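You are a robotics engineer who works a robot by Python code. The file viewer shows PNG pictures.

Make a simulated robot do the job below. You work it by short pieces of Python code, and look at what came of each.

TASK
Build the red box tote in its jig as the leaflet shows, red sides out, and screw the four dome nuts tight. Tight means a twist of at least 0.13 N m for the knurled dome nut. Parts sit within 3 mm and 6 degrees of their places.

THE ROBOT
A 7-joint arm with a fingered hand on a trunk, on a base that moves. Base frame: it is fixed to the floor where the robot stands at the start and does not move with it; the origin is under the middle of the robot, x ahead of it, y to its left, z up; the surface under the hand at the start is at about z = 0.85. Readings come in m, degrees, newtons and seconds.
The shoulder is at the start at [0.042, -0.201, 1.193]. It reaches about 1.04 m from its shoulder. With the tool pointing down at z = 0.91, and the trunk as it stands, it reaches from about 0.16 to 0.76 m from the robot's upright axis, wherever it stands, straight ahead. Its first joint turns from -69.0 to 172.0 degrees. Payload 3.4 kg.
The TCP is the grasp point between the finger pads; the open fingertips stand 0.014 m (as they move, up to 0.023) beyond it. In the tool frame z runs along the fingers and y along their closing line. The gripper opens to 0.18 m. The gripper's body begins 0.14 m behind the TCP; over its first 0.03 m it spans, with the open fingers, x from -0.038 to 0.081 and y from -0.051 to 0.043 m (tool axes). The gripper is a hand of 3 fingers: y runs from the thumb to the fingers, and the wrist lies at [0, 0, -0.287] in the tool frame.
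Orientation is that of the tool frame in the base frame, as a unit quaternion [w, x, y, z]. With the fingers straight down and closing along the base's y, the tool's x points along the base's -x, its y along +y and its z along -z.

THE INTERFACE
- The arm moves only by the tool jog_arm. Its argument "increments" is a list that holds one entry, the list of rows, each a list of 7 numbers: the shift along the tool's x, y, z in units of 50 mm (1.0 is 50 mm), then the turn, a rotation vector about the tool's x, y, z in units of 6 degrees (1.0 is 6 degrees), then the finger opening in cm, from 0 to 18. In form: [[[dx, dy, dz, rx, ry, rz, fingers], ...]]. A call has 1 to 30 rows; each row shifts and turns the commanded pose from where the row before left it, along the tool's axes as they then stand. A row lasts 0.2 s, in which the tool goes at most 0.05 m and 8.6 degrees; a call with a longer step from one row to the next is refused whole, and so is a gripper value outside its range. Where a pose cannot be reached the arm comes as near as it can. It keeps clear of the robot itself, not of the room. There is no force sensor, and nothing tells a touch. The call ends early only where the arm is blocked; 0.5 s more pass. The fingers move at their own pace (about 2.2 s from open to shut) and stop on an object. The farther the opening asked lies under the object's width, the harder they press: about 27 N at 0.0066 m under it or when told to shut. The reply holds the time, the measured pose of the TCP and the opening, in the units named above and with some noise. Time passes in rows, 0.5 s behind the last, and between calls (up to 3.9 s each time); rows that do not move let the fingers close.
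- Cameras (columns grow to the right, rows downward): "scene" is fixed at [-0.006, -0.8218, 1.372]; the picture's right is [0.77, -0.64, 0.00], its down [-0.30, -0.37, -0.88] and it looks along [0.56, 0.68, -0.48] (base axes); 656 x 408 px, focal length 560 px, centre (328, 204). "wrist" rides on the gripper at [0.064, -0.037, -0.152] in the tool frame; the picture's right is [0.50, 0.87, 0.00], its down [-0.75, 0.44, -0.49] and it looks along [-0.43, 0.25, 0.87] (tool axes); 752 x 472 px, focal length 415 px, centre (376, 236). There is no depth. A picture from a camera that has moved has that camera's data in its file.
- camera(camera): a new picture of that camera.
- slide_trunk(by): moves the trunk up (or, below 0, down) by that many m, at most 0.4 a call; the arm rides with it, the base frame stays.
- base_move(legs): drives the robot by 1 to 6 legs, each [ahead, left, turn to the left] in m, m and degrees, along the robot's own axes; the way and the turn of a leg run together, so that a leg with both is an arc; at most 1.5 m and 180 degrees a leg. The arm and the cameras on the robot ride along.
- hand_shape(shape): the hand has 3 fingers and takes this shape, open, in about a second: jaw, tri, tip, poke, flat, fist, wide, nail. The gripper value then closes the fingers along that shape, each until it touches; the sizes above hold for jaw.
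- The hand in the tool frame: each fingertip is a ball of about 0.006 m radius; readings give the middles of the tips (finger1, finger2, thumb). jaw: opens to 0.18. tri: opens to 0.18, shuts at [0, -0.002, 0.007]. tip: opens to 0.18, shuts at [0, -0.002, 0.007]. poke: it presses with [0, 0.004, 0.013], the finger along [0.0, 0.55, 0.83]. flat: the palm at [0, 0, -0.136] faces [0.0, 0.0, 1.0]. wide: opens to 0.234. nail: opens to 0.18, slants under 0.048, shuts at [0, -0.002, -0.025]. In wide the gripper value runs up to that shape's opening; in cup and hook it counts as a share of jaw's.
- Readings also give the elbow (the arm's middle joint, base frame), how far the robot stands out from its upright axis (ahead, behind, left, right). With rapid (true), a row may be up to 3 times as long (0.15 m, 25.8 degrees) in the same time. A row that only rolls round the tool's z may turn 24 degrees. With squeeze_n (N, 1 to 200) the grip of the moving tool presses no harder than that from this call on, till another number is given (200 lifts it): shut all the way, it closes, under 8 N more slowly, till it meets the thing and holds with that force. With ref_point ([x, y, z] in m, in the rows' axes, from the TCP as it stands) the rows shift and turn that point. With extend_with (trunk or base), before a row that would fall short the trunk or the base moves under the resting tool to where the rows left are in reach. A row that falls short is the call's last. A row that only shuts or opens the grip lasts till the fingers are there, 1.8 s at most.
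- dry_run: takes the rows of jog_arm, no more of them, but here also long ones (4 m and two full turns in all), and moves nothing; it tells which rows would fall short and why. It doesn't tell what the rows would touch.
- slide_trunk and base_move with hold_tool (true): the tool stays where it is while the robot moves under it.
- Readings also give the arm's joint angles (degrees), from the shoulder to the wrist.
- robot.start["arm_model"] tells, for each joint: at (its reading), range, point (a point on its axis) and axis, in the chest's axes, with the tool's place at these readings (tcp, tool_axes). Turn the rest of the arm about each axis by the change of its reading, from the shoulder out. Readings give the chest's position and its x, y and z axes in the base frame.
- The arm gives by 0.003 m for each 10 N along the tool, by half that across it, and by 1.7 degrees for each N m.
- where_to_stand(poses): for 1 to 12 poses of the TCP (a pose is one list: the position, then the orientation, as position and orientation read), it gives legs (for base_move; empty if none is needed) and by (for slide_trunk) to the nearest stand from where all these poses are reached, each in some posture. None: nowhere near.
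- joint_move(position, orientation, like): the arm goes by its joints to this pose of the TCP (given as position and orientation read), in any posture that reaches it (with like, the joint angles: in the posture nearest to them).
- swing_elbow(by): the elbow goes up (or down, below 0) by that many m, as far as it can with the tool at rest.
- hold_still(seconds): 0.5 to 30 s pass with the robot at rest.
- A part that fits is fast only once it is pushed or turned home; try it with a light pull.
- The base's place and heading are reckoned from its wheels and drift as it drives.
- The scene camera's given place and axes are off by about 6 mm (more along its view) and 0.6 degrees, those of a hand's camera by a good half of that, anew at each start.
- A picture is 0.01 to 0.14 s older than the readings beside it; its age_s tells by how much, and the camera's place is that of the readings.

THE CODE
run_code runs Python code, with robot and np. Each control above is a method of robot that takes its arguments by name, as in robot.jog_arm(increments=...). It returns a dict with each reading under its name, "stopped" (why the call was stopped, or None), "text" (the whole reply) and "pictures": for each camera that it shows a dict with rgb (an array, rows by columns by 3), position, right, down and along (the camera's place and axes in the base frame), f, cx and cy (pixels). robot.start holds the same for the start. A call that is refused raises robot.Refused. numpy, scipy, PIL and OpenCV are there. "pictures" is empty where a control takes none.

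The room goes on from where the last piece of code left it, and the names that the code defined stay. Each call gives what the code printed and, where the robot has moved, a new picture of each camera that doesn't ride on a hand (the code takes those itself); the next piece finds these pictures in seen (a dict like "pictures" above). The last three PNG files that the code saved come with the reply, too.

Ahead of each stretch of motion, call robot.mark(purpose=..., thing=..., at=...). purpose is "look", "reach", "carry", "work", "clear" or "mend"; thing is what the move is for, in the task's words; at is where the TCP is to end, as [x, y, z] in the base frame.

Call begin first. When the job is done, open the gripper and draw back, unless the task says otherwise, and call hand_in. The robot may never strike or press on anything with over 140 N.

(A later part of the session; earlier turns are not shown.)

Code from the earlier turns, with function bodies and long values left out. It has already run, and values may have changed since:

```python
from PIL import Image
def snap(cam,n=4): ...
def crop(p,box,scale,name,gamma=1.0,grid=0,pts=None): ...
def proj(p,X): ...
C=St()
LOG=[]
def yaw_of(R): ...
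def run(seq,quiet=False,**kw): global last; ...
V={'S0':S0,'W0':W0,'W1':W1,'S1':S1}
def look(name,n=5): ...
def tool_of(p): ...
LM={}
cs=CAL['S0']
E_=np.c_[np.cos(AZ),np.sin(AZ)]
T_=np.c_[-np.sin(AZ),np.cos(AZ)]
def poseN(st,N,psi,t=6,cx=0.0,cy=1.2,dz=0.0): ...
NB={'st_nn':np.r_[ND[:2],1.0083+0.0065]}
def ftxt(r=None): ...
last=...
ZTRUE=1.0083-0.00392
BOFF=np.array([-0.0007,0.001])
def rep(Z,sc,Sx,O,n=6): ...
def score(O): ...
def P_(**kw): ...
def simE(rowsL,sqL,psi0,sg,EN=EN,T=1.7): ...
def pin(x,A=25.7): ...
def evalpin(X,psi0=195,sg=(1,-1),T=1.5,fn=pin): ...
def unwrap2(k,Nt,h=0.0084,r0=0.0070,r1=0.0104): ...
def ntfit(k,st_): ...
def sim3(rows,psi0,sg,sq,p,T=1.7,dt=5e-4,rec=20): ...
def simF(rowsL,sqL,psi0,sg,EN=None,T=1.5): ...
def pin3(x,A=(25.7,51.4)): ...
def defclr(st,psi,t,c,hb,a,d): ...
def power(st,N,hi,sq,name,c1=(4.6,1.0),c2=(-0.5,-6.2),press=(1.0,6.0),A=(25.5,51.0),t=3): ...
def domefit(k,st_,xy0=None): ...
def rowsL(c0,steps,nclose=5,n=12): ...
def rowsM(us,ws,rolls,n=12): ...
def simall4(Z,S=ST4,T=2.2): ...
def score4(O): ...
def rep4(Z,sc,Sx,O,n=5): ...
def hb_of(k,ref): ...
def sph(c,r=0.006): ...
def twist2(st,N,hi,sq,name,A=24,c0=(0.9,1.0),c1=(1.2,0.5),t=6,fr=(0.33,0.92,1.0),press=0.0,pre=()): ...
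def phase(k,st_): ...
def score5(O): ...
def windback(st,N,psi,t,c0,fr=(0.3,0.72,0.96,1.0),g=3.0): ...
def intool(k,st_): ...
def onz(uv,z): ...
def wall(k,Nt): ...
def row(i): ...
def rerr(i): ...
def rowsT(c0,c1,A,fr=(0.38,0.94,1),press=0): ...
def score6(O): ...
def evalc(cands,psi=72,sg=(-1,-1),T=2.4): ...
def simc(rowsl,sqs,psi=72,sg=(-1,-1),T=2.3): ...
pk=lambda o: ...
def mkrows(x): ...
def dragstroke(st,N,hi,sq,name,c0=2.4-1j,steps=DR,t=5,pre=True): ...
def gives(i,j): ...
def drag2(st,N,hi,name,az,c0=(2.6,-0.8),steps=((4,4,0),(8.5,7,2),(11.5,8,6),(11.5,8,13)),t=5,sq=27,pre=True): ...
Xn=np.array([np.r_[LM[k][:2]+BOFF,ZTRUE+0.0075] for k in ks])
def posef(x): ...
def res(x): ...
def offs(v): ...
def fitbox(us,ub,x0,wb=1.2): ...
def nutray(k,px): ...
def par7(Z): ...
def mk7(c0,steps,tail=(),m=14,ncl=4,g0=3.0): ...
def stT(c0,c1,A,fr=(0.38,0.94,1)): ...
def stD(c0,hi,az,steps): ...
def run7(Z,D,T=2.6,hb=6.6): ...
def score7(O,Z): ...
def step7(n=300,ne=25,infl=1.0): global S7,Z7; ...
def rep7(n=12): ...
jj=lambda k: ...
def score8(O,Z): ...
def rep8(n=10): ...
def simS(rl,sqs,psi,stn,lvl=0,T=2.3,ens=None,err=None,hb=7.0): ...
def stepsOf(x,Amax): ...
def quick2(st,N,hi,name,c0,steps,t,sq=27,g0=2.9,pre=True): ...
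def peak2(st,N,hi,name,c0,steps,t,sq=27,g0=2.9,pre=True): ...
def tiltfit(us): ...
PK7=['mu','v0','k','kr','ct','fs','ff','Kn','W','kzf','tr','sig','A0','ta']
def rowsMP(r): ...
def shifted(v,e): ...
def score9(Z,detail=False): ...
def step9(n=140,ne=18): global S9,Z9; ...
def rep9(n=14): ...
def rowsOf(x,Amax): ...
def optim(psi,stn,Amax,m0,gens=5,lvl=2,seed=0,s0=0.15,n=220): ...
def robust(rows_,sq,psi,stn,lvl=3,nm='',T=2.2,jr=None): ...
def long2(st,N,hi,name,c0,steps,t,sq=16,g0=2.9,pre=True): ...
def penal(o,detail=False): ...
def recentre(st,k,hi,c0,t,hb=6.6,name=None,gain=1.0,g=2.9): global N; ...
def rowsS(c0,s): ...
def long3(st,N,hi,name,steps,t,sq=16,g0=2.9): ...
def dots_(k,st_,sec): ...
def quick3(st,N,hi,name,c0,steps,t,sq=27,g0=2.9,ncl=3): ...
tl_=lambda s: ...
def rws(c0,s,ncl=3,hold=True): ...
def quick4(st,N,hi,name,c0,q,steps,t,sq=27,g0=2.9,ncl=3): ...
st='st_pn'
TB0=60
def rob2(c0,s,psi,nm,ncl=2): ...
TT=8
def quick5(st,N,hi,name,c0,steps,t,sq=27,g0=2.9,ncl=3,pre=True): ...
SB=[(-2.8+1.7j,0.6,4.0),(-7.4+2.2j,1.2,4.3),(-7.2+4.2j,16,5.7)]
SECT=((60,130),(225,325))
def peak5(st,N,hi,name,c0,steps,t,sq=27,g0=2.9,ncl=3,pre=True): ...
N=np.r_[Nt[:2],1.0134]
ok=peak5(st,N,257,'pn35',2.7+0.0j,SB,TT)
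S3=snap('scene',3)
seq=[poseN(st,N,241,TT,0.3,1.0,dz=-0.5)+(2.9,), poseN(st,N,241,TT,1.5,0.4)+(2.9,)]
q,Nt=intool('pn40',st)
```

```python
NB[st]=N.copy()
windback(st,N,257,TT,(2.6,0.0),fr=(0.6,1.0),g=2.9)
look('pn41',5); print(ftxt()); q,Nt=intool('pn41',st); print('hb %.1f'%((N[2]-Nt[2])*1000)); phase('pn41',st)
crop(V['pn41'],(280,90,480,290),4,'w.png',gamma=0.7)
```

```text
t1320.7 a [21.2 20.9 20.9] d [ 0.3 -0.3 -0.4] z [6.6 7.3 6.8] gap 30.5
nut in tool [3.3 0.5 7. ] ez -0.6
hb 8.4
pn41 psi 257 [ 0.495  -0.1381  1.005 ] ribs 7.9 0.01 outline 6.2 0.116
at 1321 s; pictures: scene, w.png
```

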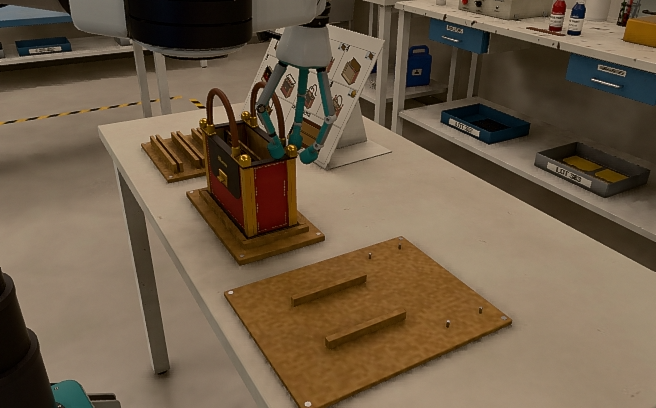

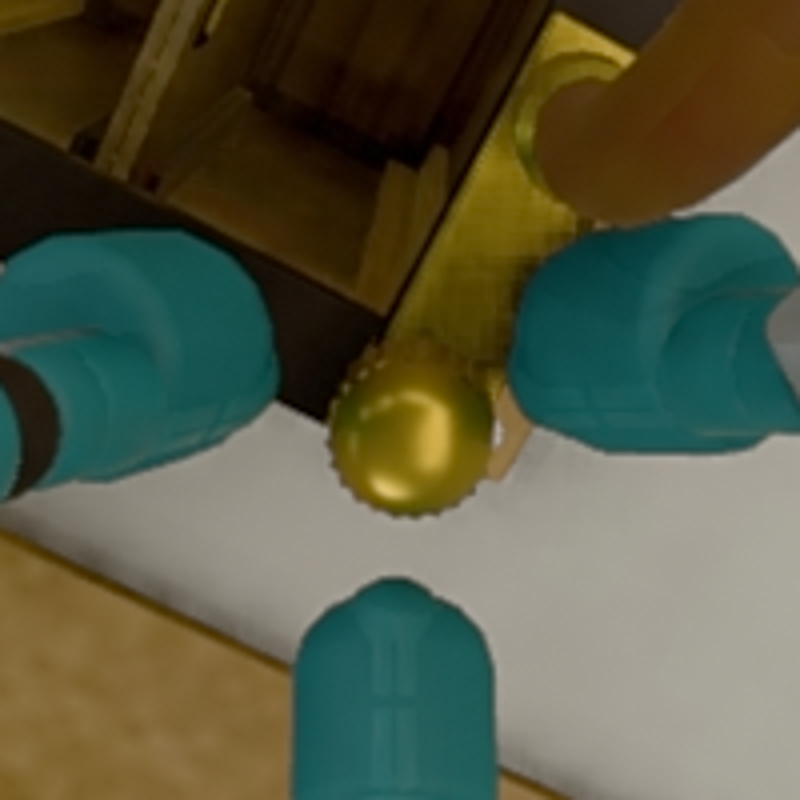

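```python
for k in ['pn33','pn34','pn40','pn41']:
    r=V[k]['read']; print(k,r.get('chest position'),r.get('position'),V[k]['cmd'][0].round(4),domefit(k,st))
print([k for k in V if k.startswith('pn')][-14:])
print({s:LM[s].round(4) for s in LM if s.startswith('st_')},BOFF,ZTRUE,NB)
```

```text
pn33 [0.0246, 0.1702, 1.3216] [0.4964, -0.1398, 1.0166] [ 0.495  -0.1405  1.0169] (array([ 0.4938, -0.138 ,  1.007 ]), 46, np.float64(0.7049333121833949))
pn34 [0.0248, 0.1702, 1.322] [0.4955, -0.14, 1.0182] [ 0.4939 -0.1414  1.0199] (array([ 0.4944, -0.1387,  1.0069]), 42, np.float64(0.6640844213915406))
pn40 [0.0255, 0.1701, 1.3226] [0.4949, -0.1391, 1.0194] [ 0.4939 -0.1406  1.0203] (array([ 0.4944, -0.1386,  1.0052]), 44, np.float64(0.6926874137620587))
pn41 [0.0253, 0.1701, 1.3226] [0.497, -0.1416, 1.0195] [ 0.4943 -0.142   1.0201] (array([ 0.495 , -0.1381,  1.005 ]), 41, np.float64(0.9814230800124809))
['pn30', 'pn31', 'pn32', 'pn33', 'pn34', 'pn35', 'pn35b', 'pn40', 'pn41']
{'st_nn': array([ 0.4151, -0.124 ,  1.0108]), 'st_np': array([0.4489, 0.0657, 1.0108]), 'st_pn': array([ 0.4961, -0.1384,  1.0108]), 'st_pp': array([0.5298, 0.0514, 1.0108])} [-0.0007  0.001 ] 1.00438 {'st_nn': array([ 0.4141, -0.1236,  1.0121]), 'st_pn': array([ 0.4944, -0.1387,  1.0134]), 'st_np': array([0.449 , 0.0645, 1.015 ]), 'st_pp': array([0.5271, 0.0514, 1.0138])}
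at 1321 s; pictures: none, as the robot has not moved
```

```python
q,Nt=recentre(st,'pn41',257,2.6+0j,TT,hb=6.7,name='pn42')
crop(V['pn42'],(280,90,480,290),4,'w.png',gamma=0.7)
```

```text
nut in tool [3.3 0.5 7. ] ez -0.6
nut in tool [ 2.7 -0.2  7. ] ez -1.0
hb 6.3 t1321.5 a [21.2 20.9 20.9] d [ 0.3 -0.3 -0.4] z [6.6 7.3 6.8] gap 30.5
at 1322 s; pictures: scene, w.png
```

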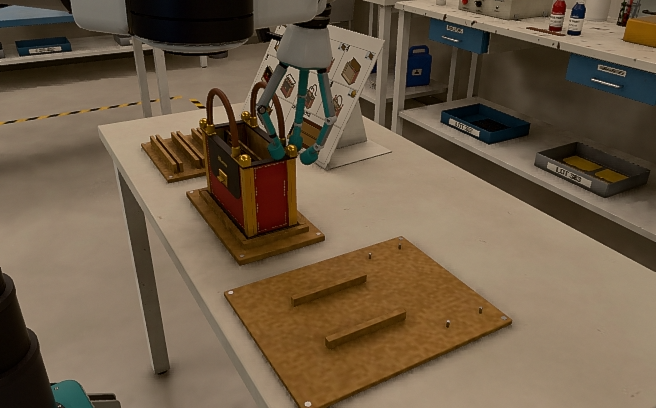

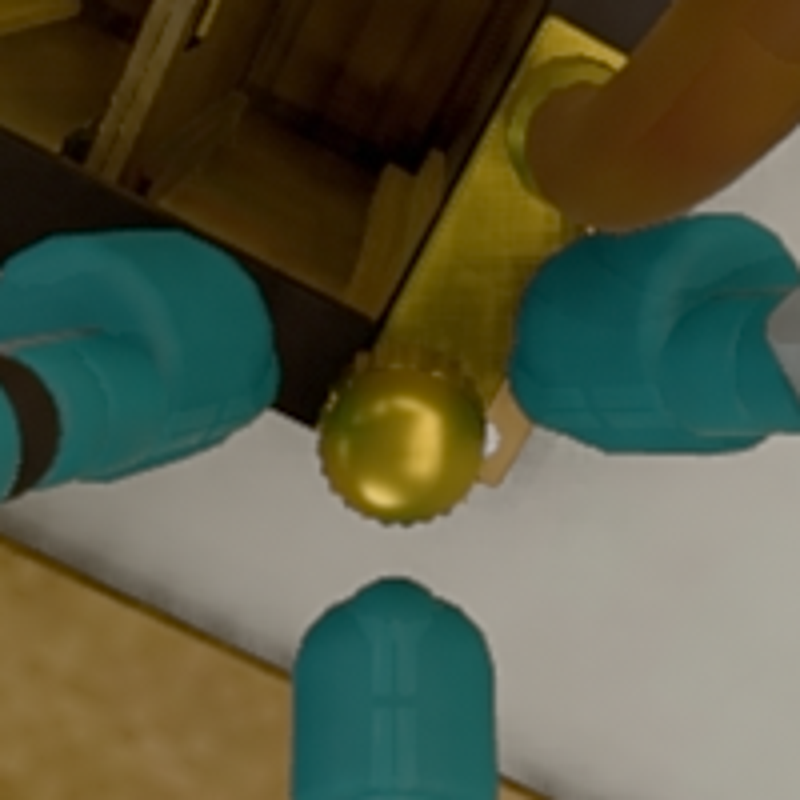

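```python
phase('pn42',st)
quick5(st,N,257,'pn43',2.6+0j,SB,TT,pre=False)
q,Nt=intool('pn43',st); phase('pn43',st)
```

```text
pn42 psi 257 [ 0.4948 -0.1379  1.0054] ribs 6.2 0.047 outline 6.3 0.119
t1324.1 a [20.9 20.9 20.9] d [-1.1 -0.3 -0.4] z [6.8 7.3 6.8] gap 29.8 dt 2.6 [0.0248, 0.1699, 1.3191]
nut in tool [ 0.5 -1.1  7.1] ez -2.3
pn43 psi 238 [ 0.4932 -0.1382  1.0067] ribs 13.9 0.042 outline 12.3 0.105
at 1324 s; pictures: scene, w.png
```

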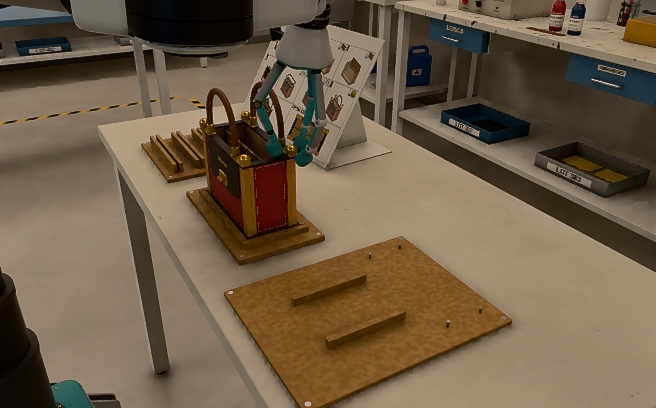

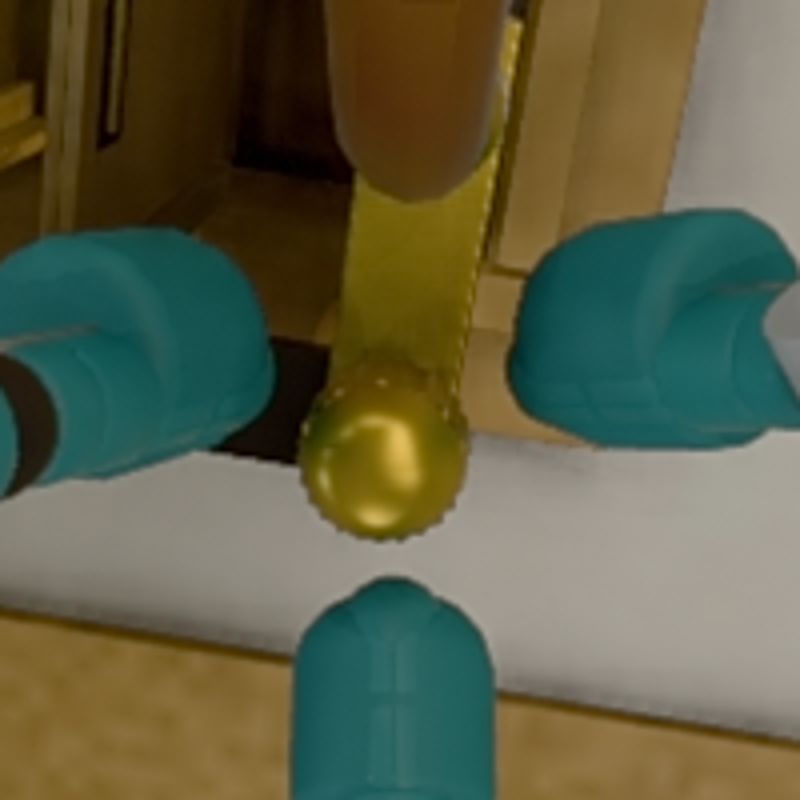

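```python
print(N)
N=np.r_[N[:2]+0.5*(Nt[:2]-N[:2]),Nt[2]+0.0064]; NB[st]=N.copy(); print(N)
windback(st,N,257,TT,(2.6,0.0),fr=(0.6,1.0),g=2.9)
look('pn44',5); print(ftxt()); q,Nt=intool('pn44',st); print('hb %.1f'%((N[2]-Nt[2])*1000)); phase('pn44',st)
crop(V['pn44'],(280,90,480,290),4,'w.png',gamma=0.7)
```

```text
[ 0.495  -0.1381  1.0117]
[ 0.4941 -0.1381  1.0131]
t1325.0 a [20.9 20.9 20.9] d [-1.1 -0.3 -0.4] z [6.8 7.3 6.8] gap 29.8
nut in tool [ 3.9 -0.2  7.1] ez -3.2
hb 5.5
pn44 psi 257 [ 0.4942 -0.1368  1.0076] ribs 12.7 0.025 outline 12.1 0.119
at 1325 s; pictures: scene, w.png
```

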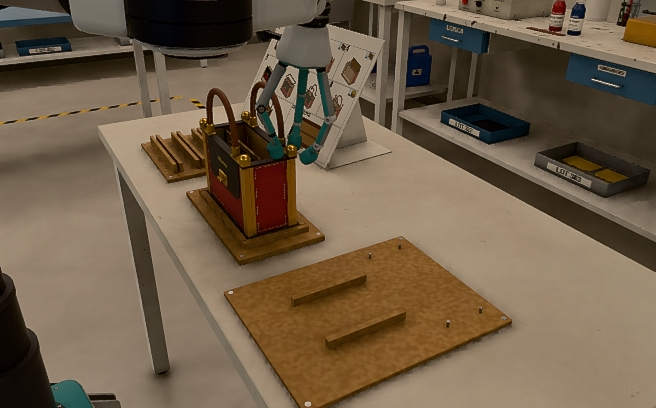

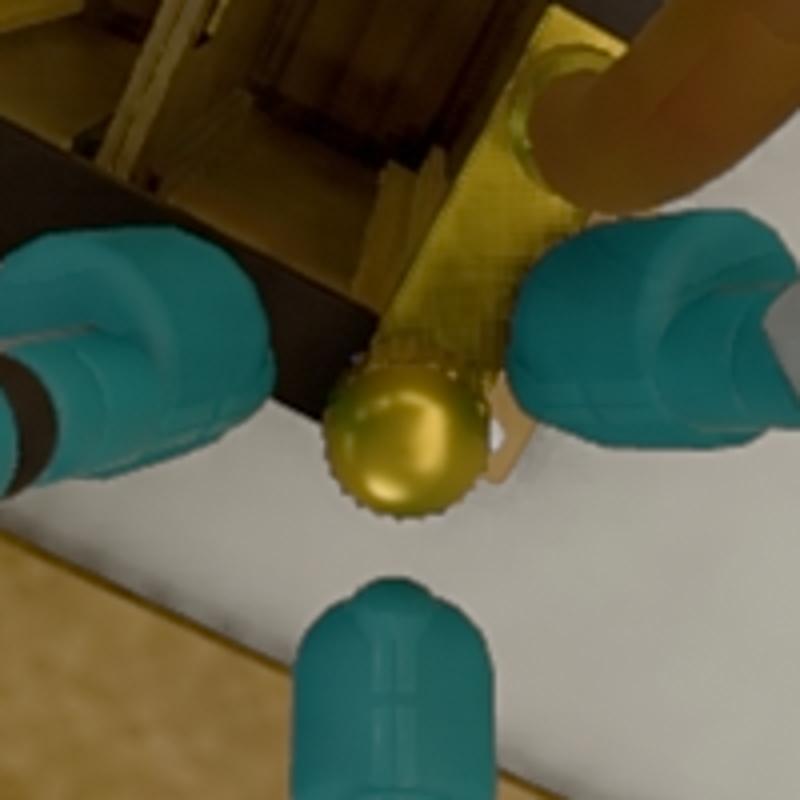

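```python
N=np.r_[Nt[:2],Nt[2]+0.0063]; NB[st]=N.copy()
quick5(st,N,257,'pn45',2.6+0j,SB,TT,pre=True)
q,Nt=intool('pn45',st); phase('pn45',st)
```

```text
t1328.3 a [20.8 22.2 20. ] d [ 0.5 -0.  -0.5] z [6.6 7.6 7.6] gap 29.0 dt 3.3 [0.0247, 0.1692, 1.3185]
nut in tool [-0.5  1.9  6.7] ez -2.1
pn45 psi 238 [ 0.4945 -0.1393  1.0065] ribs 9.7 0.021 outline 6.0 0.087
at 1328 s; pictures: scene, w.png
```

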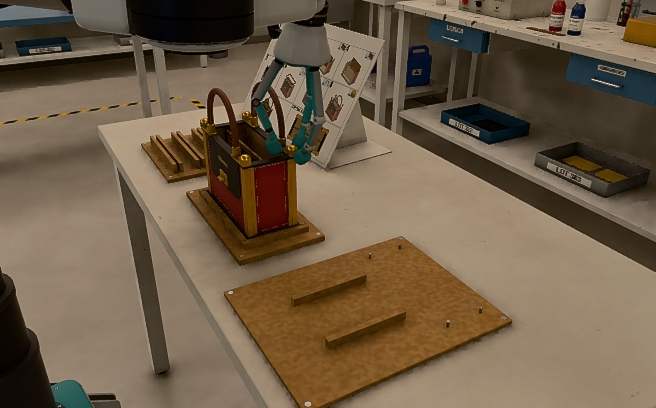

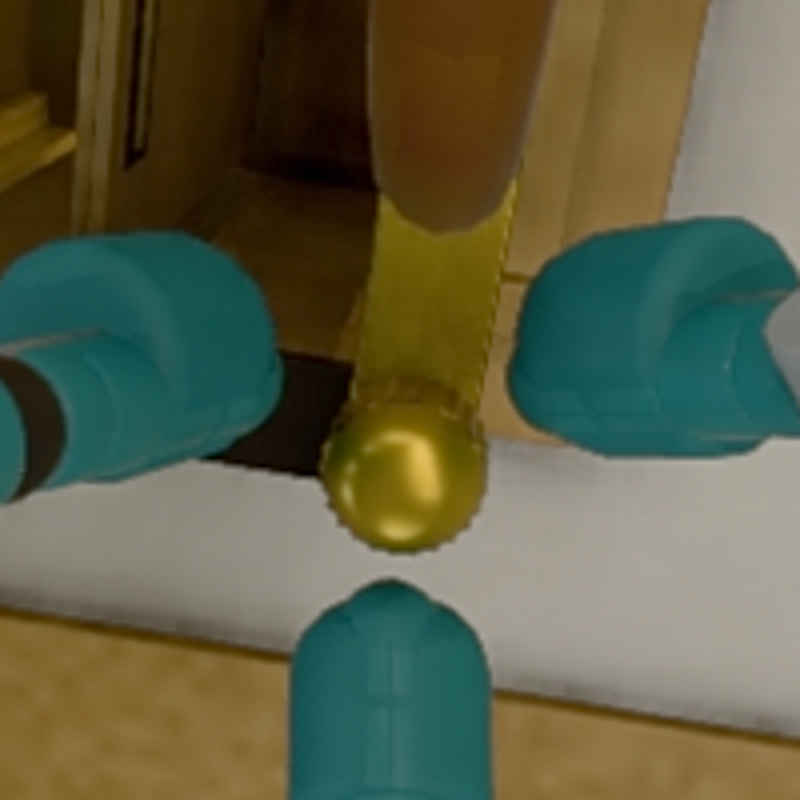

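```python
for i in range(405,len(LOG)):
    r=LOG[i][3]; e,gv=rerr(i)
    print(row(i),'ch',np.round(np.array(r['chest position'])*1000,1),'rot',e.round(2),'gv',gv.round(1))
print([(k,round(V[k]['read']['clock'],1)) for k in list(V.keys())[-52:] if isinstance(V[k],dict) and 'read' in V[k]])
```

```text
0. ] sum0.5 c[ 0.1 -0. ] R21.0 ch [  27.2  172.7 1318.9] rot [ 0.11 -0.01 -0.03] gv [-1.5  0.   1.7]
450 t1247.2 xy(531,52) psi37 g0.0 a[12.8 10.4 12.1] d[-4.  -4.4 -0.1] sum-8.5 c[ 1.3 -0. ] R12.1 ch [  26.1  171.5 1317.6] rot [-0.1   0.23 -0.38] gv [-0.4 -0.1  1.5]
451 t1248.3 xy(531,52) psi37 g3.0 a[20.8 21.5 21.3] d[-0.8 -0.3  0.2] sum-0.9 c[-0.4 -0.1] R21.2 ch [  26.1  171.6 1317.6] rot [-0.1   0.23 -0.38] gv [-2.3  1.1  0.7]
452 t1249.5 xy(530,52) psi69 g3.0 a[22.1 21.  21.3] d[-0.4  1.6  0.2] sum1.4 c[0.6 0.2] R21.5 ch [  26.   171.8 1317.6] rot [ 0.33  0.28 -0.11] gv [-1.3 -1.   1. ]
453 t1251.7 xy(526,48) psi44 g0.0 a[11.7  4.3  9.3] d[-2.1 -5.3  0.5] sum-6.9 c[ 3.7 -0.9] R9.0 ch [  27.9  176.2 1317.8] rot [ 0.17 -0.61 -0.35] gv [-7.6  0.6 -1.2]
454 t1252.8 xy(531,52) psi44 g3.0 a[20.4 21.8 21. ] d[ 0.1 -0.8  0.1] sum-0.6 c[-0.8  0.1] R21.1 ch [  26.7  171.2 1318. ] rot [ 0.16 -0.   -0.19] gv [-0.8 -0.5  1.5]
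455 t1254.2 xy(529,56) psi77 g3.0 a[21.  21.5 21. ] d[0.1 0.  0.1] sum0.3 c[-0.3  0.1] R21.1 ch [  26.8  171.3 1317.5] rot [ 0.11  0.01 -0.15] gv [-2.4 -1.7 -0.1]
456 t1256.8 xy(526,43) psi64 g0.0 a[-2.2 14.1 11.3] d[11.8  7.6 -0.8] sum18.5 c[-5.3 -1.5] R10.8 ch [  26.9  178.1 1316.8] rot [ 0.48 -0.59 -0.16] gv [-7.5 -0.7 -3.2]
457 t1258.5 xy(536,71) psi64 g0.0 a[-1.4  4.9  3.2] d[ 4.   4.5 -0.4] sum8.1 c[-3.  -0.8] R3.6 ch [  25.7  173.2 1317.8] rot [ 0.14 -0.26 -0.17] gv [-3.6  1.7 -0.9]
458 t1260.2 xy(528,56) psi64 g0.0 a[-4.7  8.4  4.4] d[ 1.8 -2.2  0.2] sum-0.2 c[2.2 4. ] R8.6 ch [  25.5  175.2 1318.4] rot [ 0.21 -0.35 -0.33] gv [-3.8  1.  -1.5]
459 t1261.6 xy(527,68) psi64 g0.0 a[-4.7  8.4  4.3] d[ 1.8 -2.2  0.3] sum-0.1 c[2. 4.] R8.4 ch [  26.2  171.5 1318.8] rot [ 0.27 -0.04 -0.06] gv [-1.1 -0.7  1.7]
460 t1262.8 xy(528,83) psi64 g0.5 a[8.4 9.7 9.4] d[ 0.4  0.2 -0.5] sum0.1 c[-0.7 -0.2] R9.2 ch [  26.1  171.1 1318.9] rot [ 0.27 -0.04 -0.06] gv [-1.4 -0.1  2.7]
461 t1265.6 xy(448,69) psi84 g2.9 a[20.9 19.9 20.9] d[-0.3  0.7 -0.4] sum0.1 c[ 0.6 -0.4] R20.6 ch [  25.3  172.3 1318. ] rot [-0.08 -0.01 -0.16] gv [-0.8 -1.   1.3]
462 t1268.4 xy(450,68) psi64 g2.9 a[22.6 21.4 20.9] d[-0.  -0.6 -0.4] sum-1.0 c[0.7 0.7] R21.6 ch [  25.5  172.1 1318.3] rot [ 0.14 -0.01 -0.31] gv [-2.2 -1.5  1.5]
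463 t1269.5 xy(449,69) psi84 g2.9 a[21.4 21.4 20.9] d[ 3.6 -0.6 -0.4] sum2.6 c[0.2 0.4] R21.3 ch [  25.1  172.4 1318.3] rot [ 0.09 -0.03 -0.31] gv [-0.9 -0.   1.8]
464 t1272.2 xy(448,60) psi63 g0.0 a[-3.6 -2.5  9.2] d[5.2 5.5 0.1] sum10.8 c[-21.1 -12.2] R21.4 ch [  23.3  170.5 1320.6] rot [ 0.4  -0.21 -0.03] gv [ 0.6 -3.9 -3.2]
465 t1277.3 xy(475,60) psi63 g0.0 a[-11.8 -24.3   0.4] d[ 6.4 -1.8  0.4] sum5.1 c[ -6.8 -43.4] R43.6 ch [  26.4  171.7 1319. ] rot [ 0.13  0.02 -0.2 ] gv [-0.9  0.1  1.3]
466 t1279.8 xy(477,77) psi63 g2.9 a[20.7 19.4 20.8] d[-0.4  0.7 -0.1] sum0.2 c[ 0.8 -0.5] R20.3 ch [  26.5  172.1 1319. ] rot [ 0.13  0.02 -0.2 ] gv [-0.  -0.3  2.5]
467 t1282.9 xy(447,67) psi198 g2.9 a[20.7 20.6 20.8] d[-0.4  0.2 -0.1] sum-0.3 c[ 0.1 -0.1] R20.7 ch [  26.4  171.9 1318.5] rot [-0.42  0.03 -0.19] gv [ 1.  -0.1  2.7]
468 t1286.2 xy(446,67) psi141 g2.9 a[23.  19.7 22.2] d[-2.1  0.4  0.3] sum-1.4 c[ 1.9 -0.6] R21.7 ch [  25.8  172.5 1323.9] rot [-0.13  0.14 -0.29] gv [ 1.4 -1.   1.4]
469 t1287.8 xy(445,66) psi202 g2.9 a[20.3 20.7 20.1] d[-0.1 -0.2  0. ] sum-0.2 c[-0.2  0.3] R20.4 ch [  25.4  171.9 1320.5] rot [-0.03  0.11 -0.39] gv [ 0.8 -1.   0.7]
470 t1288.4 xy(447,66) psi202 g2.9 a[20.3 20.7 20.1] d[-0.1 -0.2  0. ] sum-0.2 c[-0.2  0.3] R20.4 ch [  25.4  172.  1320.5] rot [-0.03  0.11 -0.39] gv [ 1.1 -0.   3.7]
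471 t1291.4 xy(448,66) psi140 g2.9 a[21.5 23.6 20.1] d[-0.8 -0.3  0. ] sum-1.2 c[-1.2  1.7] R21.8 ch [  26.9  172.9 1318.5] rot [-0.04  0.19 -0.23] gv [ 0.6 -0.9  2.1]
472 t1295.9 xy(413,-126) psi260 g2.9 a[21.5 20.8 20.1] d[-0.8  0.4  0. ] sum-0.4 c[0.4 0.7] R20.8 ch [  23.9  170.1 1321.9] rot [-0.02 -0.13 -0.1 ] gv [1.  1.  1.5]
473 t1296.9 xy(415,-127) psi260 g2.9 a[21.6 20.8 20.1] d[0.9 0.4 0. ] sum1.4 c[0.4 0.7] R20.8 ch [  24.   170.  1321.9] rot [-0.09 -0.04 -0.1 ] gv [-0.9  2.8  1.7]
474 t1300.1 xy(413,-126) psi201 g2.9 a[22.  21.3 23.7] d[-0.7 -1.2 -0.1] sum-2.0 c[ 0.4 -1.3] R22.4 ch [  24.6  169.6 1324. ] rot [-0.16 -0.01 -0.23] gv [ 2.5 -0.2  2.4]
475 t1301.7 xy(414,-125) psi254 g2.9 a[22.  21.3 21.8] d[-0.7 -1.2  0.3] sum-1.6 c[ 0.4 -0.1] R21.7 ch [  24.7  169.7 1324. ] rot [-0.16 -0.11 -0.07] gv [0.3 1.8 1.9]
476 t1304.4 xy(413,-124) psi222 g2.9 a[20.9 22.2 21.8] d[-0.3  0.1  0.3] sum0.2 c[-0.8 -0.2] R21.6 ch [  24.8  168.4 1321. ] rot [-0.08  0.11 -0.14] gv [1.5 0.7 0.7]
477 t1305.5 xy(413,-125) psi256 g2.9 a[20.9 21.5 21.8] d[-0.3 -0.9  0.3] sum-0.8 c[-0.4 -0.4] R21.4 ch [  23.9  169.6 1316.9] rot [ 0.12 -0.17 -0.1 ] gv [1.2 1.5 1.4]
478 t1305.9 xy(412,-126) psi256 g2.9 a[20.9 21.5 21.8] d[-0.3 -0.9  0.3] sum-0.8 c[-0.4 -0.4] R21.4 ch [  23.9  169.7 1316.9] rot [ 0.29 -0.19 -0.19] gv [1.8 1.1 0.4]
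479 t1308.2 xy(412,-125) psi234 g2.9 a[22.7 21.7 21.9] d[ 1.8 -0.2 -0.6] sum1.0 c[0.6 0.2] R22.1 ch [  24.   169.8 1316.9] rot [ 0.01 -0.2  -0.41] gv [1.2 1.8 1.9]
480 t1311.0 xy(494,-141) psi264 g2.9 a[21.1 22.1 20.9] d[-0.6  0.5 -0.1] sum-0.2 c[-0.6  0.5] R21.4 ch [  25.   169.3 1322.4] rot [ 0.01  0.06 -0.32] gv [0.7 1.7 0.6]
481 t1311.8 xy(496,-140) psi263 g2.9 a[18.8 22.1 20.9] d[-0.6  0.5 -0.1] sum-0.2 c[-1.9 -0.3] R20.7 ch [  24.6  170.3 1322.6] rot [-0.11  0.19 -0.27] gv [ 0.9  1.3 -0.3]
482 t1312.6 xy(496,-141) psi257 g2.9 a[20.5 22.1 20.9] d[-1.5  0.5 -0.1] sum-1.1 c[-0.9  0.3] R21.2 ch [  22.7  171.3 1322.1] rot [-0.08 -0.01 -0.47] gv [ 1.9  1.1 -0.8]
483 t1315.4 xy(495,-140) psi238 g2.9 a[20.2 20.8 19.3] d[-0.6 -0.   0.1] sum-0.5 c[-0.3  0.8] R20.1 ch [  24.6  170.2 1321.6] rot [-0.09  0.08 -0.33] gv [1.3 0.9 0.3]
484 t1316.6 xy(494,-141) psi257 g2.9 a[20.8 20.8 20.7] d[ 0.1 -0.   0.3] sum0.4 c[0.  0.1] R20.8 ch [  24.8  170.2 1322. ] rot [ 0.09  0.14 -0.3 ] gv [1.5 1.4 1.7]
485 t1318.5 xy(495,-131) psi241 g0.0 a[8.8 5.5 8.5] d[ 8.   2.7 -0.4] sum10.3 c[4.4 0.8] R10.5 ch [  23.3  165.6 1322.3] rot [-0.31 -0.28 -0.19] gv [-5.   1.4 -1.5]
486 t1319.6 xy(494,-141) psi241 g2.9 a[21.2 19.5 18.4] d[3.2 1.1 0.5] sum4.8 c[1.  1.4] R19.8 ch [  25.5  170.1 1322.6] rot [-0.17 -0.07 -0.2 ] gv [1.7 0.3 1. ]
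487 t1320.7 xy(494,-142) psi257 g2.9 a[21.2 20.9 20.9] d[ 0.3 -0.3 -0.4] sum-0.4 c[0.1 0.1] R21.0 ch [  25.3  170.1 1322.6] rot [-0.1  -0.16 -0.3 ] gv [0.9 2.6 0.4]
488 t1321.5 xy(495,-141) psi257 g2.9 a[21.2 20.9 20.9] d[ 0.3 -0.3 -0.4] sum-0.4 c[0.1 0.1] R21.0 ch [  24.8  169.9 1319. ] rot [ 0.04 -0.34 -0.28] gv [1.6 2.6 0.4]
489 t1324.1 xy(494,-140) psi238 g2.9 a[20.9 20.9 20.9] d[-1.1 -0.3 -0.4] sum-1.7 c[-0.  0.] R20.9 ch [  24.8  169.9 1319.1] rot [-0.1   0.09 -0.17] gv [2.2 2.1 2.2]
490 t1325.0 xy(494,-141) psi257 g2.9 a[20.9 20.9 20.9] d[-1.1 -0.3 -0.4] sum-1.7 c[-0.  0.] R20.9 ch [  24.7  169.9 1319.1] rot [-0.1  -0.16 -0.3 ] gv [0.6 1.  1.3]
491 t1328.3 xy(494,-139) psi238 g2.9 a[20.8 22.2 20. ] d[ 0.5 -0.  -0.5] sum-0.1 c[-0.8  1. ] R21.0 ch [  24.7  169.2 1318.5] rot [-0.25 -0.13 -0.26] gv [3.  0.4 1.8]
[('X1r', 1232.0), ('Y1g', 1235.5), ('Y1r', 1236.9), ('pp10', 1240.1), ('pp11g', 1242.2), ('pp11r', 1243.5), ('pp12', 1244.8), ('pp13g', 1247.2), ('pp13r', 1248.3), ('pp14', 1249.5), ('pp15g', 1251.7), ('pp15r', 1252.8), ('pp16', 1254.2), ('pp17g', 1256.8), ('pp17r', 1258.5), ('pp18', 1260.2), ('pp19', 1261.6), ('pp20', 1262.8), ('np20', 1265.6), ('np21', 1268.4), ('np22', 1269.5), ('np23', 1272.2), ('np24', 1272.2), ('np25', 1277.3), ('np26', 1279.8), ('np27', 1282.9), ('np28', 1286.2), ('np29', 1287.8), ('np30', 1288.4), ('np31', 1291.4), ('nn30', 1295.9), ('nn31', 1296.9), ('nn32', 1300.1), ('nn33', 1301.7), ('nn34', 1304.4), ('nn35', 1305.5), ('nn36', 1305.9), ('nn37', 1308.2), ('pn30', 1311.0), ('pn31', 1311.8), ('pn32', 1312.6), ('pn33', 1315.4), ('pn34', 1316.6), ('pn35', 1318.5), ('pn35b', 1318.5), ('pn40', 1319.6), ('pn41', 1320.7), ('pn42', 1321.5), ('pn43', 1324.1), ('pn44', 1325.0), ('pn45', 1328.3)]
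at 1328 s; pictures: none, as the robot has not moved
```

```python
TB0_,SECT_=TB0,SECT
for i in range(425,451):
    r=LOG[i][3]; e,gv=rerr(i)
    print(row(i),'ch',np.round(np.array(r['chest position'])*1000,1),'gv',gv.round(1))
try: rep9(8)
except Exception as e: print(e)
print(PK7)
```

```text
425 t1196.0 xy(412,-127) psi225 g2.7 a[20.2 19.2 19.6] d[-0.2 -0.4 -0.2] sum-0.8 c[0.6 0. ] R19.7 ch [  24.3  170.2 1317.4] gv [2.1 0.7 1.1]
426 t1198.7 xy(495,-145) psi236 g2.7 a[20.2 19.2 19.5] d[-0.2 -0.4  0. ] sum-0.6 c[0.6 0.1] R19.6 ch [  25.   168.2 1316.7] gv [0.5 1.5 0.8]
427 t1200.3 xy(492,-141) psi206 g0.6 a[ 3.7 -6.3  9.8] d[ 8.2 -0.7 -0.1] sum7.3 c[-4.  -0.6] R10.0 ch [  24.   170.5 1316.2] gv [ 2.1 -0.2 -0.3]
428 t1202.0 xy(492,-141) psi206 g2.7 a[18.3 19.8 20. ] d[-0.5 -0.3 -0.9] sum-1.7 c[-0.9 -0.6] R19.4 ch [  24.4  170.3 1316.1] gv [ 1.5 -0.1  0.7]
429 t1204.4 xy(458,-135) psi206 g2.7 a[16.8 19.8 20. ] d[-1.6 -0.3 -0.9] sum-2.8 c[-1.8 -1.1] R18.9 ch [  24.   170.9 1316.2] gv [ 1.1 -0.2  0.8]
430 t1207.0 xy(494,-139) psi242 g3.0 a[22.1 21.6 21.2] d[-0.6  0.1  0.4] sum-0.1 c[0.2 0.4] R21.6 ch [  25.3  169.7 1317.8] gv [1.  2.  1.1]
431 t1208.8 xy(493,-138) psi218 g0.0 a[-4.4  1.7  2.2] d[ 9.7  3.6 -0.3] sum13.1 c[-2.   4.5] R6.9 ch [  23.1  167.1 1312.6] gv [-1.1  2.   2.2]
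432 t1212.9 xy(446,67) psi168 g3.0 a[21.4 20.5 21.5] d[-0.2 -0.2 -0.2] sum-0.6 c[ 0.5 -0.4] R21.1 ch [  25.3  172.8 1317.4] gv [ 0.9 -1.2  2.4]
433 t1214.2 xy(446,68) psi168 g3.0 a[21.4 20.5 21.5] d[-0.2 -0.2 -0.2] sum-0.6 c[ 0.5 -0.4] R21.1 ch [  25.3  172.6 1317.4] gv [ 0.9 -2.5  0.4]
434 t1216.3 xy(447,68) psi144 g0.0 a[13.5 11.1 10.6] d[-3.8 -1.   0.6] sum-4.2 c[1.8 1.3] R12.0 ch [  25.4  173.2 1317.4] gv [ 1.6 -0.4  2.3]
435 t1217.6 xy(447,68) psi144 g3.0 a[21.2 21.8 21.3] d[-0.6 -0.5 -0.1] sum-1.2 c[-0.3  0.1] R21.4 ch [  25.3  172.8 1317.4] gv [ 0.9 -0.5  3.6]
436 t1218.6 xy(447,68) psi169 g3.0 a[20.3 21.8 21.3] d[-0.7 -0.5 -0.1] sum-1.3 c[-0.9 -0.2] R21.1 ch [  25.   172.1 1316.3] gv [ 1.3 -0.4  3.1]
437 t1220.4 xy(446,67) psi198 g3.0 a[20.3 21.8 21.3] d[-0.7 -0.5 -0.1] sum-1.3 c[-0.9 -0.2] R21.1 ch [  24.9  172.  1316.3] gv [1.4 0.  3.6]
438 t1222.7 xy(445,61) psi147 g0.0 a[-4.   0.5  4.4] d[-10.4   2.9   0.3] sum-7.2 c[-6.9 -9.4] R8.7 ch [  26.3  177.3 1317.1] gv [-2.2 -7.1 -1.6]
439 t1227.2 xy(446,68) psi170 g3.0 a[21.3 20.7 20.6] d[-0.4  0.4  0.2] sum0.2 c[0.3 0.3] R20.9 ch [  25.8  171.9 1316.8] gv [ 0.1 -0.8  0.2]
440 t1228.4 xy(447,68) psi168 g3.0 a[21.3 20.7 20.6] d[-0.4  0.4  0.2] sum0.2 c[0.3 0.3] R20.9 ch [  25.9  171.9 1316.8] gv [ 1.  -0.9  2.1]
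441 t1230.6 xy(447,68) psi144 g0.0 a[13.9 12.4 10.4] d[-3.7 -3.8  0.2] sum-7.4 c[1.4 2.1] R12.6 ch [  27.   172.9 1317. ] gv [ 0.7 -1.1  2.4]
442 t1232.0 xy(447,68) psi144 g3.0 a[22.  21.3 21.3] d[-0.5 -0.7  0.1] sum-1.1 c[0.4 0.2] R21.5 ch [  26.5  172.4 1317.1] gv [ 1.6 -1.1  1.2]
443 t1233.3 xy(447,67) psi176 g3.0 a[22.  21.9 21.3] d[-0.5  0.4  0.1] sum0.1 c[0.1 0.5] R21.8 ch [  25.2  172.  1317.9] gv [ 0.4 -0.   1.2]
444 t1235.5 xy(446,68) psi144 g0.0 a[13.1  9.9 11.3] d[-5.6 -4.6 -0.5] sum-10.7 c[2.2 0.4] R12.0 ch [  26.8  172.4 1315.6] gv [ 0.2 -2.1  2.9]
445 t1236.9 xy(446,68) psi144 g3.0 a[21.7 20.6 20.5] d[-0.2 -0.  -0.9] sum-1.1 c[0.7 0.4] R21.0 ch [  26.9  171.1 1315. ] gv [ 0.4 -1.4  0.2]
446 t1240.1 xy(530,52) psi69 g3.0 a[21.7 20.6 20.5] d[-0.2 -0.  -0.9] sum-1.1 c[0.7 0.4] R21.0 ch [  25.9  171.4 1316.6] gv [-1.4  0.7  0.5]
447 t1242.2 xy(531,53) psi37 g0.0 a[15.3 10.9 10.6] d[-3.7 -0.9  0.6] sum-3.9 c[2.8 1.8] R12.6 ch [  27.6  172.6 1318.9] gv [-1.2  0.2  1.9]
448 t1243.5 xy(531,53) psi37 g3.0 a[20.8 21.3 21. ] d[-1.4 -0.4  0. ] sum-1.8 c[-0.3  0.1] R21.1 ch [  27.2  172.7 1318.9] gv [-1.6  0.5  2.2]
449 t1244.8 xy(530,52) psi69 g3.0 a[21.  20.9 21. ] d[ 0.8 -0.3  0. ] sum0.5 c[ 0.1 -0. ] R21.0 ch [  27.2  172.7 1318.9] gv [-1.5  0.   1.7]
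450 t1247.2 xy(531,52) psi37 g0.0 a[12.8 10.4 12.1] d[-4.  -4.4 -0.1] sum-8.5 c[ 1.3 -0. ] R12.1 ch [  26.1  171.5 1317.6] gv [-0.4 -0.1  1.5]
59.8 mu 0.43 v0 0.27 k 1.56 kr 2.17 ct 0.04 fs 1.12 ff 1.06 Kn 8.34 W 10.00 kzf 8.40 tr 0.40 sig 8.45 A0 9.85 ta 0.09 | E:2 X:4 Y:3 Z:6 a:15 M:10 b:5 J:2 R:2 U:3 P:1 d:2 c:0 eA:0 fA:0 gA:2 hA:1 dA:1 mu:2 | lvl0 91 U 109/110/121 a 142/63/89 b 173/73/91
59.8 mu 0.44 v0 0.38 k 1.60 kr 1.54 ct 0.04 fs 1.09 ff 1.05 Kn 7.82 W 8.51 kzf 6.74 tr 0.24 sig 7.34 A0 11.97 ta 0.11 | E:2 X:4 Y:4 Z:6 a:13 M:10 b:5 J:2 R:2 U:3 P:1 d:2 c:0 eA:0 fA:0 gA:3 hA:1 dA:1 mu:1 | lvl0 96 U 110/114/121 a 139/62/81 b 170/69/85
59.9 mu 0.42 v0 0.20 k 1.68 kr 3.60 ct 0.05 fs 1.19 ff 1.07 Kn 8.82 W 10.00 kzf 8.25 tr 0.61 sig 9.68 A0 8.06 ta 0.14 | E:2 X:4 Y:2 Z:6 a:12 M:10 b:5 J:2 R:2 U:6 P:1 d:2 c:1 eA:0 fA:0 gA:3 hA:1 dA:0 mu:2 | lvl0 86 U 121/120/132 a 147/81/107 b 186/96/106
60.3 mu 0.42 v0 0.31 k 1.68 kr 1.69 ct 0.04 fs 1.25 ff 1.08 Kn 9.00 W 10.00 kzf 12.00 tr 0.70 sig 10.00 A0 8.00 ta 0.64 | E:2 X:4 Y:2 Z:6 a:14 M:9 b:5 J:2 R:2 U:6 P:1 d:2 c:1 eA:-0 fA:-0 gA:1 hA:1 dA:0 mu:2 | lvl0 88 U 109/108/132 a 147/59/75 b 194/63/76
60.3 mu 0.43 v0 0.39 k 1.56 kr 2.13 ct 0.04 fs 1.09 ff 1.06 Kn 8.11 W 8.23 kzf 6.86 tr 0.20 sig 8.26 A0 10.31 ta 0.08 | E:2 X:4 Y:4 Z:6 a:13 M:12 b:5 J:2 R:2 U:2 P:1 d:2 c:0 eA:0 fA:0 gA:2 hA:1 dA:1 mu:1 | lvl0 93 U 110/112/121 a 142/67/100 b 176/79/99
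60.4 mu 0.43 v0 0.20 k 1.61 kr 3.39 ct 0.04 fs 1.19 ff 1.04 Kn 8.83 W 9.98 kzf 7.95 tr 0.59 sig 9.28 A0 8.26 ta 0.16 | E:2 X:4 Y:2 Z:6 a:12 M:10 b:5 J:2 R:2 U:6 P:2 d:2 c:1 eA:0 fA:0 gA:3 hA:1 dA:0 mu:2 | lvl0 85 U 119/118/131 a 146/79/105 b 185/94/105
60.5 mu 0.41 v0 0.20 k 1.70 kr 2.60 ct 0.04 fs 1.23 ff 1.08 Kn 9.00 W 10.00 kzf 12.00 tr 0.70 sig 10.00 A0 8.00 ta 0.14 | E:2 X:4 Y:3 Z:6 a:14 M:10 b:5 J:2 R:2 U:5 P:1 d:2 c:1 eA:0 fA:0 gA:2 hA:1 dA:0 mu:2 | lvl0 88 U 117/117/131 a 145/67/92 b 189/78/94
60.5 mu 0.41 v0 0.20 k 1.77 kr 2.55 ct 0.04 fs 1.25 ff 1.05 Kn 9.00 W 10.00 kzf 12.00 tr 0.70 sig 10.00 A0 8.00 ta 0.09 | E:2 X:4 Y:3 Z:5 a:14 M:10 b:5 J:2 R:2 U:2 P:1 d:2 c:1 eA:0 fA:0 gA:3 hA:1 dA:0 mu:2 | lvl0 88 U 117/121/130 a 143/64/91 b 187/76/92
['mu', 'v0', 'k', 'kr', 'ct', 'fs', 'ff', 'Kn', 'W', 'kzf', 'tr', 'sig', 'A0', 'ta']
at 1328 s; pictures: none, as the robot has not moved
```

```python
def phase2(k,st_,off=(-25,75)):
    global TB0,SECT
    sv=(TB0,SECT); psi=yaw_of(V[k]['cmd'][1])%360
    TB0=psi-200; SECT=((psi-190,psi-120),(psi+off[0],psi+off[1]))
    try:
        Nt,n_,md=domefit(k,st_); a,p1,p2=wall(k,Nt); print(k,'t%.0f psi %.0f'%(V[k]['read']['clock'],psi),Nt.round(4),n_,'ribs',*map(float,p1),'outline',*map(float,p2))
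    except Exception as e: print(k,e); a=None
    TB0,SECT=sv; return a
for k in ['pp10','pp11r','pp12','pp13r','pp14','pp15r','pp16']: phase2(k,'st_pp')
for k in ['nn30','nn31','nn32','nn33','nn34','nn35','nn36','nn37']: phase2(k,'st_nn')
for k in ['pn30','pn31','pn32','pn33','pn34','pn40','pn41','pn42','pn43','pn44','pn45']: phase2(k,'st_pn')
for k in ['np20','np21','np22','np27','np28','np29','np30','np31']: phase2(k,'st_np')
```

```text
pp10 t1240 psi 69 [0.5287 0.0514 1.0065] 47 ribs 1.8 0.12 outline 0.0 0.054
pp11r t1244 psi 37 [0.5288 0.0516 1.0068] 48 ribs 12.3 0.051 outline 14.0 0.039
pp12 t1245 psi 69 [0.5285 0.0519 1.0071] 49 ribs 1.4 0.141 outline 0.1 0.042
pp13r t1248 psi 37 [0.5293 0.0507 1.0059] 48 ribs 12.5 0.067 outline 12.2 0.062
pp14 t1250 psi 69 [0.5294 0.0508 1.0067] 47 ribs 0.0 0.112 outline 14.1 0.042
pp15r t1253 psi 44 [0.5285 0.0529 1.0064] 51 ribs 6.4 0.03 outline 4.8 0.036
pp16 t1254 psi 77 [0.5268 0.0512 1.0071] 40 ribs 7.2 0.13 outline 6.3 0.043
nn30 t1296 psi 260 [ 0.4153 -0.1246  1.0069] 47 ribs 7.7 0.087 outline 10.4 0.014
nn31 t1297 psi 260 [ 0.4148 -0.125   1.0068] 47 ribs 6.9 0.067 outline 10.6 0.026
nn32 t1300 psi 201 [ 0.415  -0.1224  1.0072] 46 ribs 5.6 0.035 outline 3.5 0.069
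nn33 t1302 psi 254 [ 0.415  -0.1228  1.0067] 48 ribs 4.4 0.053 outline 6.0 0.028
nn34 t1304 psi 222 [ 0.4138 -0.1226  1.0055] 52 ribs 12.9 0.048 outline 14.6 0.049
nn35 t1306 psi 256 [ 0.4141 -0.1236  1.0053] 47 ribs 0.5 0.048 outline 1.9 0.033
nn36 t1306 psi 256 [ 0.4136 -0.1238  1.0062] 47 ribs 0.4 0.074 outline 14.4 0.007
nn37 t1308 psi 234 [ 0.4132 -0.1232  1.0075] 53 ribs 4.5 0.02 outline 6.2 0.03
pn30 t1311 psi 264 [ 0.4958 -0.1373  1.0047] 50 ribs 9.0 0.026 outline 13.8 0.115
pn31 t1312 psi 263 [ 0.4957 -0.1379  1.0036] 49 ribs 11.5 0.075 outline 13.7 0.096
pn32 t1313 psi 257 [ 0.4956 -0.1386  1.0034] 42 ribs 13.4 0.024 outline 13.0 0.122
pn33 t1315 psi 238 [ 0.4938 -0.1379  1.007 ] 46 ribs 9.4 0.015 outline 9.7 0.095
pn34 t1317 psi 257 [ 0.4944 -0.1387  1.0069] 42 ribs 10.0 0.057 outline 10.6 0.121
pn40 t1320 psi 241 [ 0.4944 -0.1386  1.0052] 44 ribs 0.9 0.004 outline 5.6 0.11
pn41 t1321 psi 257 [ 0.495  -0.1381  1.005 ] 41 ribs 8.2 0.017 outline 6.4 0.117
pn42 t1322 psi 257 [ 0.4948 -0.1379  1.0054] 41 ribs 6.4 0.041 outline 6.5 0.125
pn43 t1324 psi 238 [ 0.4932 -0.1382  1.0067] 45 ribs 13.0 0.04 outline 12.0 0.098
pn44 t1325 psi 257 [ 0.4942 -0.1368  1.0076] 41 ribs 13.2 0.017 outline 12.2 0.116
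pn45 t1328 psi 238 [ 0.4945 -0.1393  1.0065] 47 ribs 10.1 0.018 outline 5.9 0.084
np20 t1266 psi 84 [0.4492 0.0664 1.0064] 49 ribs 10.0 0.052 outline 10.8 0.12
np21 t1268 psi 64 [0.4482 0.0662 1.0074] 45 ribs 13.0 0.052 outline 10.6 0.092
np22 t1270 psi 84 [0.4488 0.0668 1.0057] 49 ribs 9.6 0.041 outline 10.9 0.104
np27 t1283 psi 198 [0.447  0.0658 1.0072] 26 ribs 9.6 0.108 outline 9.7 0.056
np28 t1286 psi 141 [0.4477 0.0663 1.0068] 50 ribs 7.8 0.045 outline 8.7 0.06
np29 t1288 psi 202 [0.4488 0.0655 1.0084] 15 ribs 9.5 0.111 outline 4.1 0.008
np30 t1288 psi 202 [0.449  0.0645 1.009 ] 16 ribs 9.7 0.09 outline 6.2 0.031
np31 t1291 psi 140 [0.4469 0.0657 1.0065] 50 ribs 8.6 0.046 outline 9.3 0.035
at 1328 s; pictures: none, as the robot has not moved
```

```python
N=np.array([0.4944,-0.1378,1.0133]); NB[st]=N.copy()
windback(st,N,257,TT,(2.6,0.0),fr=(0.6,1.0),g=2.9)
look('pn46',5); print(ftxt()); q,Nt=intool('pn46',st); print('hb %.1f'%((N[2]-Nt[2])*1000)); phase('pn46',st)
crop(V['pn46'],(280,90,480,290),4,'w.png',gamma=0.7)
```

```text
t1330.1 a [22.2 22.2 20. ] d [ 0.7 -0.  -0.5] z [8.4 7.6 7.6] gap 29.0
nut in tool [2.6 1.  6.9] ez -1.9
hb 7.1
pn46 psi 257 [ 0.4954 -0.138   1.0062] ribs 5.6 0.026 outline 5.6 0.132
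at 1330 s; pictures: scene, w.png
```

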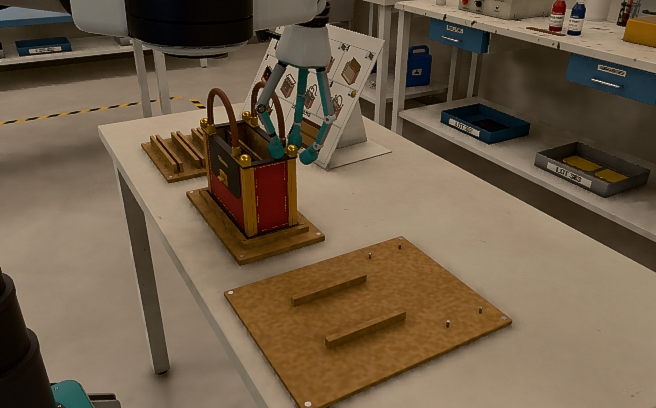

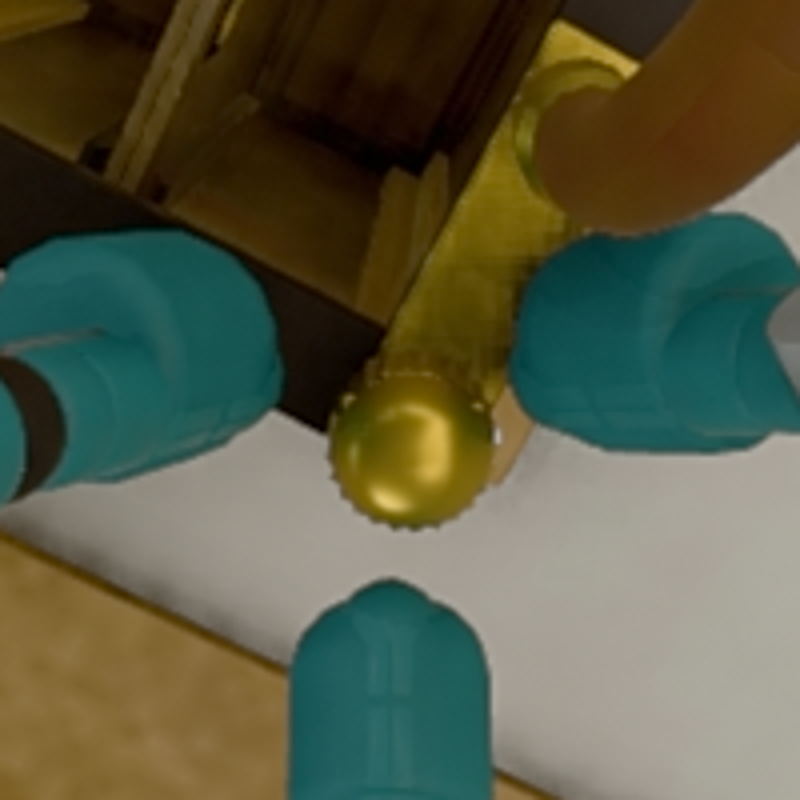

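```python
N=np.r_[Nt[:2],Nt[2]+0.0064]; NB[st]=N.copy()
quick5(st,N,257,'pn47',2.6+0j,SB,TT,pre=True)
q,Nt=intool('pn47',st); phase('pn47',st)
```

```text
t1332.7 a [19.6 20.5 20. ] d [-1.7 -0.1 -0.3] z [6.9 7.6 6.8] gap 29.0 dt 2.6 [0.0244, 0.1698, 1.322]
Traceback (most recent call last):
  File "code634", line 3, in <module>
    q,Nt=intool('pn47',st); phase('pn47',st)
         ~~~~~~^^^^^^^^^^^
  File "code519", line 6, in intool
    Nt=domefit(k,st_)[0]; P,R=V[k]['cmd']; q=R.T@(np.r_[Nt[:2],NB[st_][2]]-P)*1000; print('nut in tool',q.round(1),'ez %.1f'%((tool_of(V[k])[0]-P)[2]*1000)); return q,Nt
       ~~~~~~~^^^^^^^
  File "code512", line 12, in domefit
    pts=np.array(pts); ns=np.array(ns); s=least_squares(lambda y:((pr(y)@ns.T).max(0)-0.3-(pts*ns).sum(1))/0.3,xy,x_scale=0.001,loss='soft_l1',max_nfev=10); xy=s.x
                                          ~~~~~~~~~~~~~^^^^^^^^^^^^^^^^^^^^^^^^^^^^^^^^^^^^^^^^^^^^^^^^^^^^^^^^^^^^^^^^^^^^^^^^^^^^^^^^^^^^^^^^^^^^^^^^^^^^
  File "code512", line 12, in <lambda>
    pts=np.array(pts); ns=np.array(ns); s=least_squares(lambda y:((pr(y)@ns.T).max(0)-0.3-(pts*ns).sum(1))/0.3,xy,x_scale=0.001,loss='soft_l1',max_nfev=10); xy=s.x
                                                                   ~~~~~^~~~~
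ValueError: matmul: Input operand 1 has a mismatch in its core dimension 0, with gufunc signature (n?,k),(k,m?)->(n?,m?) (size 0 is different from 2)
at 1333 s; pictures: scene, w.png
```

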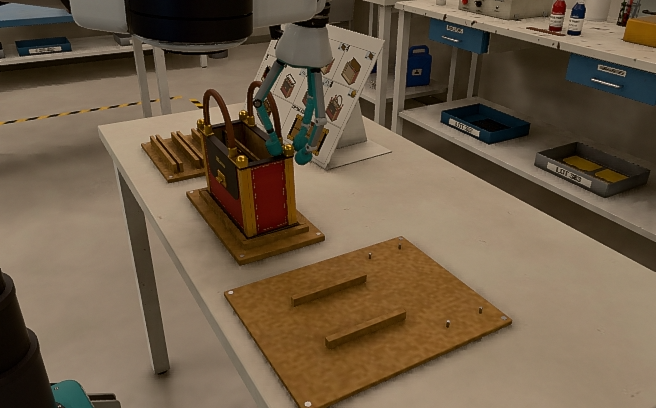

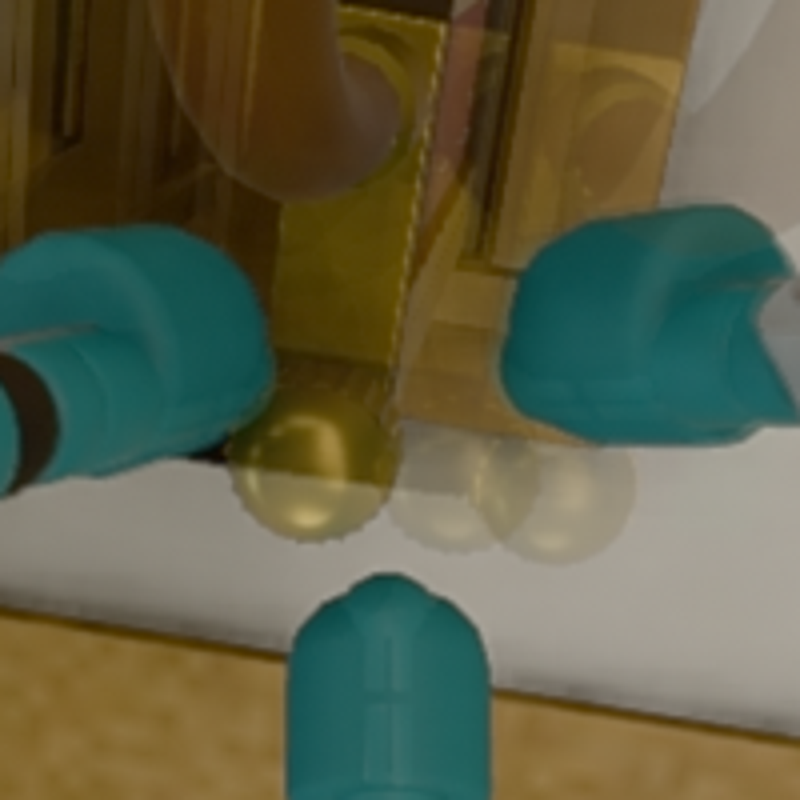

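```python
look('pn48',3); Sx=snap('scene',4); V['S_pn48']=Sx
crop(V['pn48'],(230,40,530,340),3,'w.png',gamma=0.7)
crop(Sx,(170,70,350,270),5,'s.png',gamma=0.7)
print(proj(cs,Xn).round(1)); print(ftxt())
```

```text
[[244.7 160. ]
 [291.4 150.1]
 [204.4 122.9]
 [246.  115.5]]
t1332.7 a [19.6 20.5 20. ] d [-1.7 -0.1 -0.3] z [6.9 7.6 6.8] gap 29.0
at 1333 s; pictures: w.png, s.png
```

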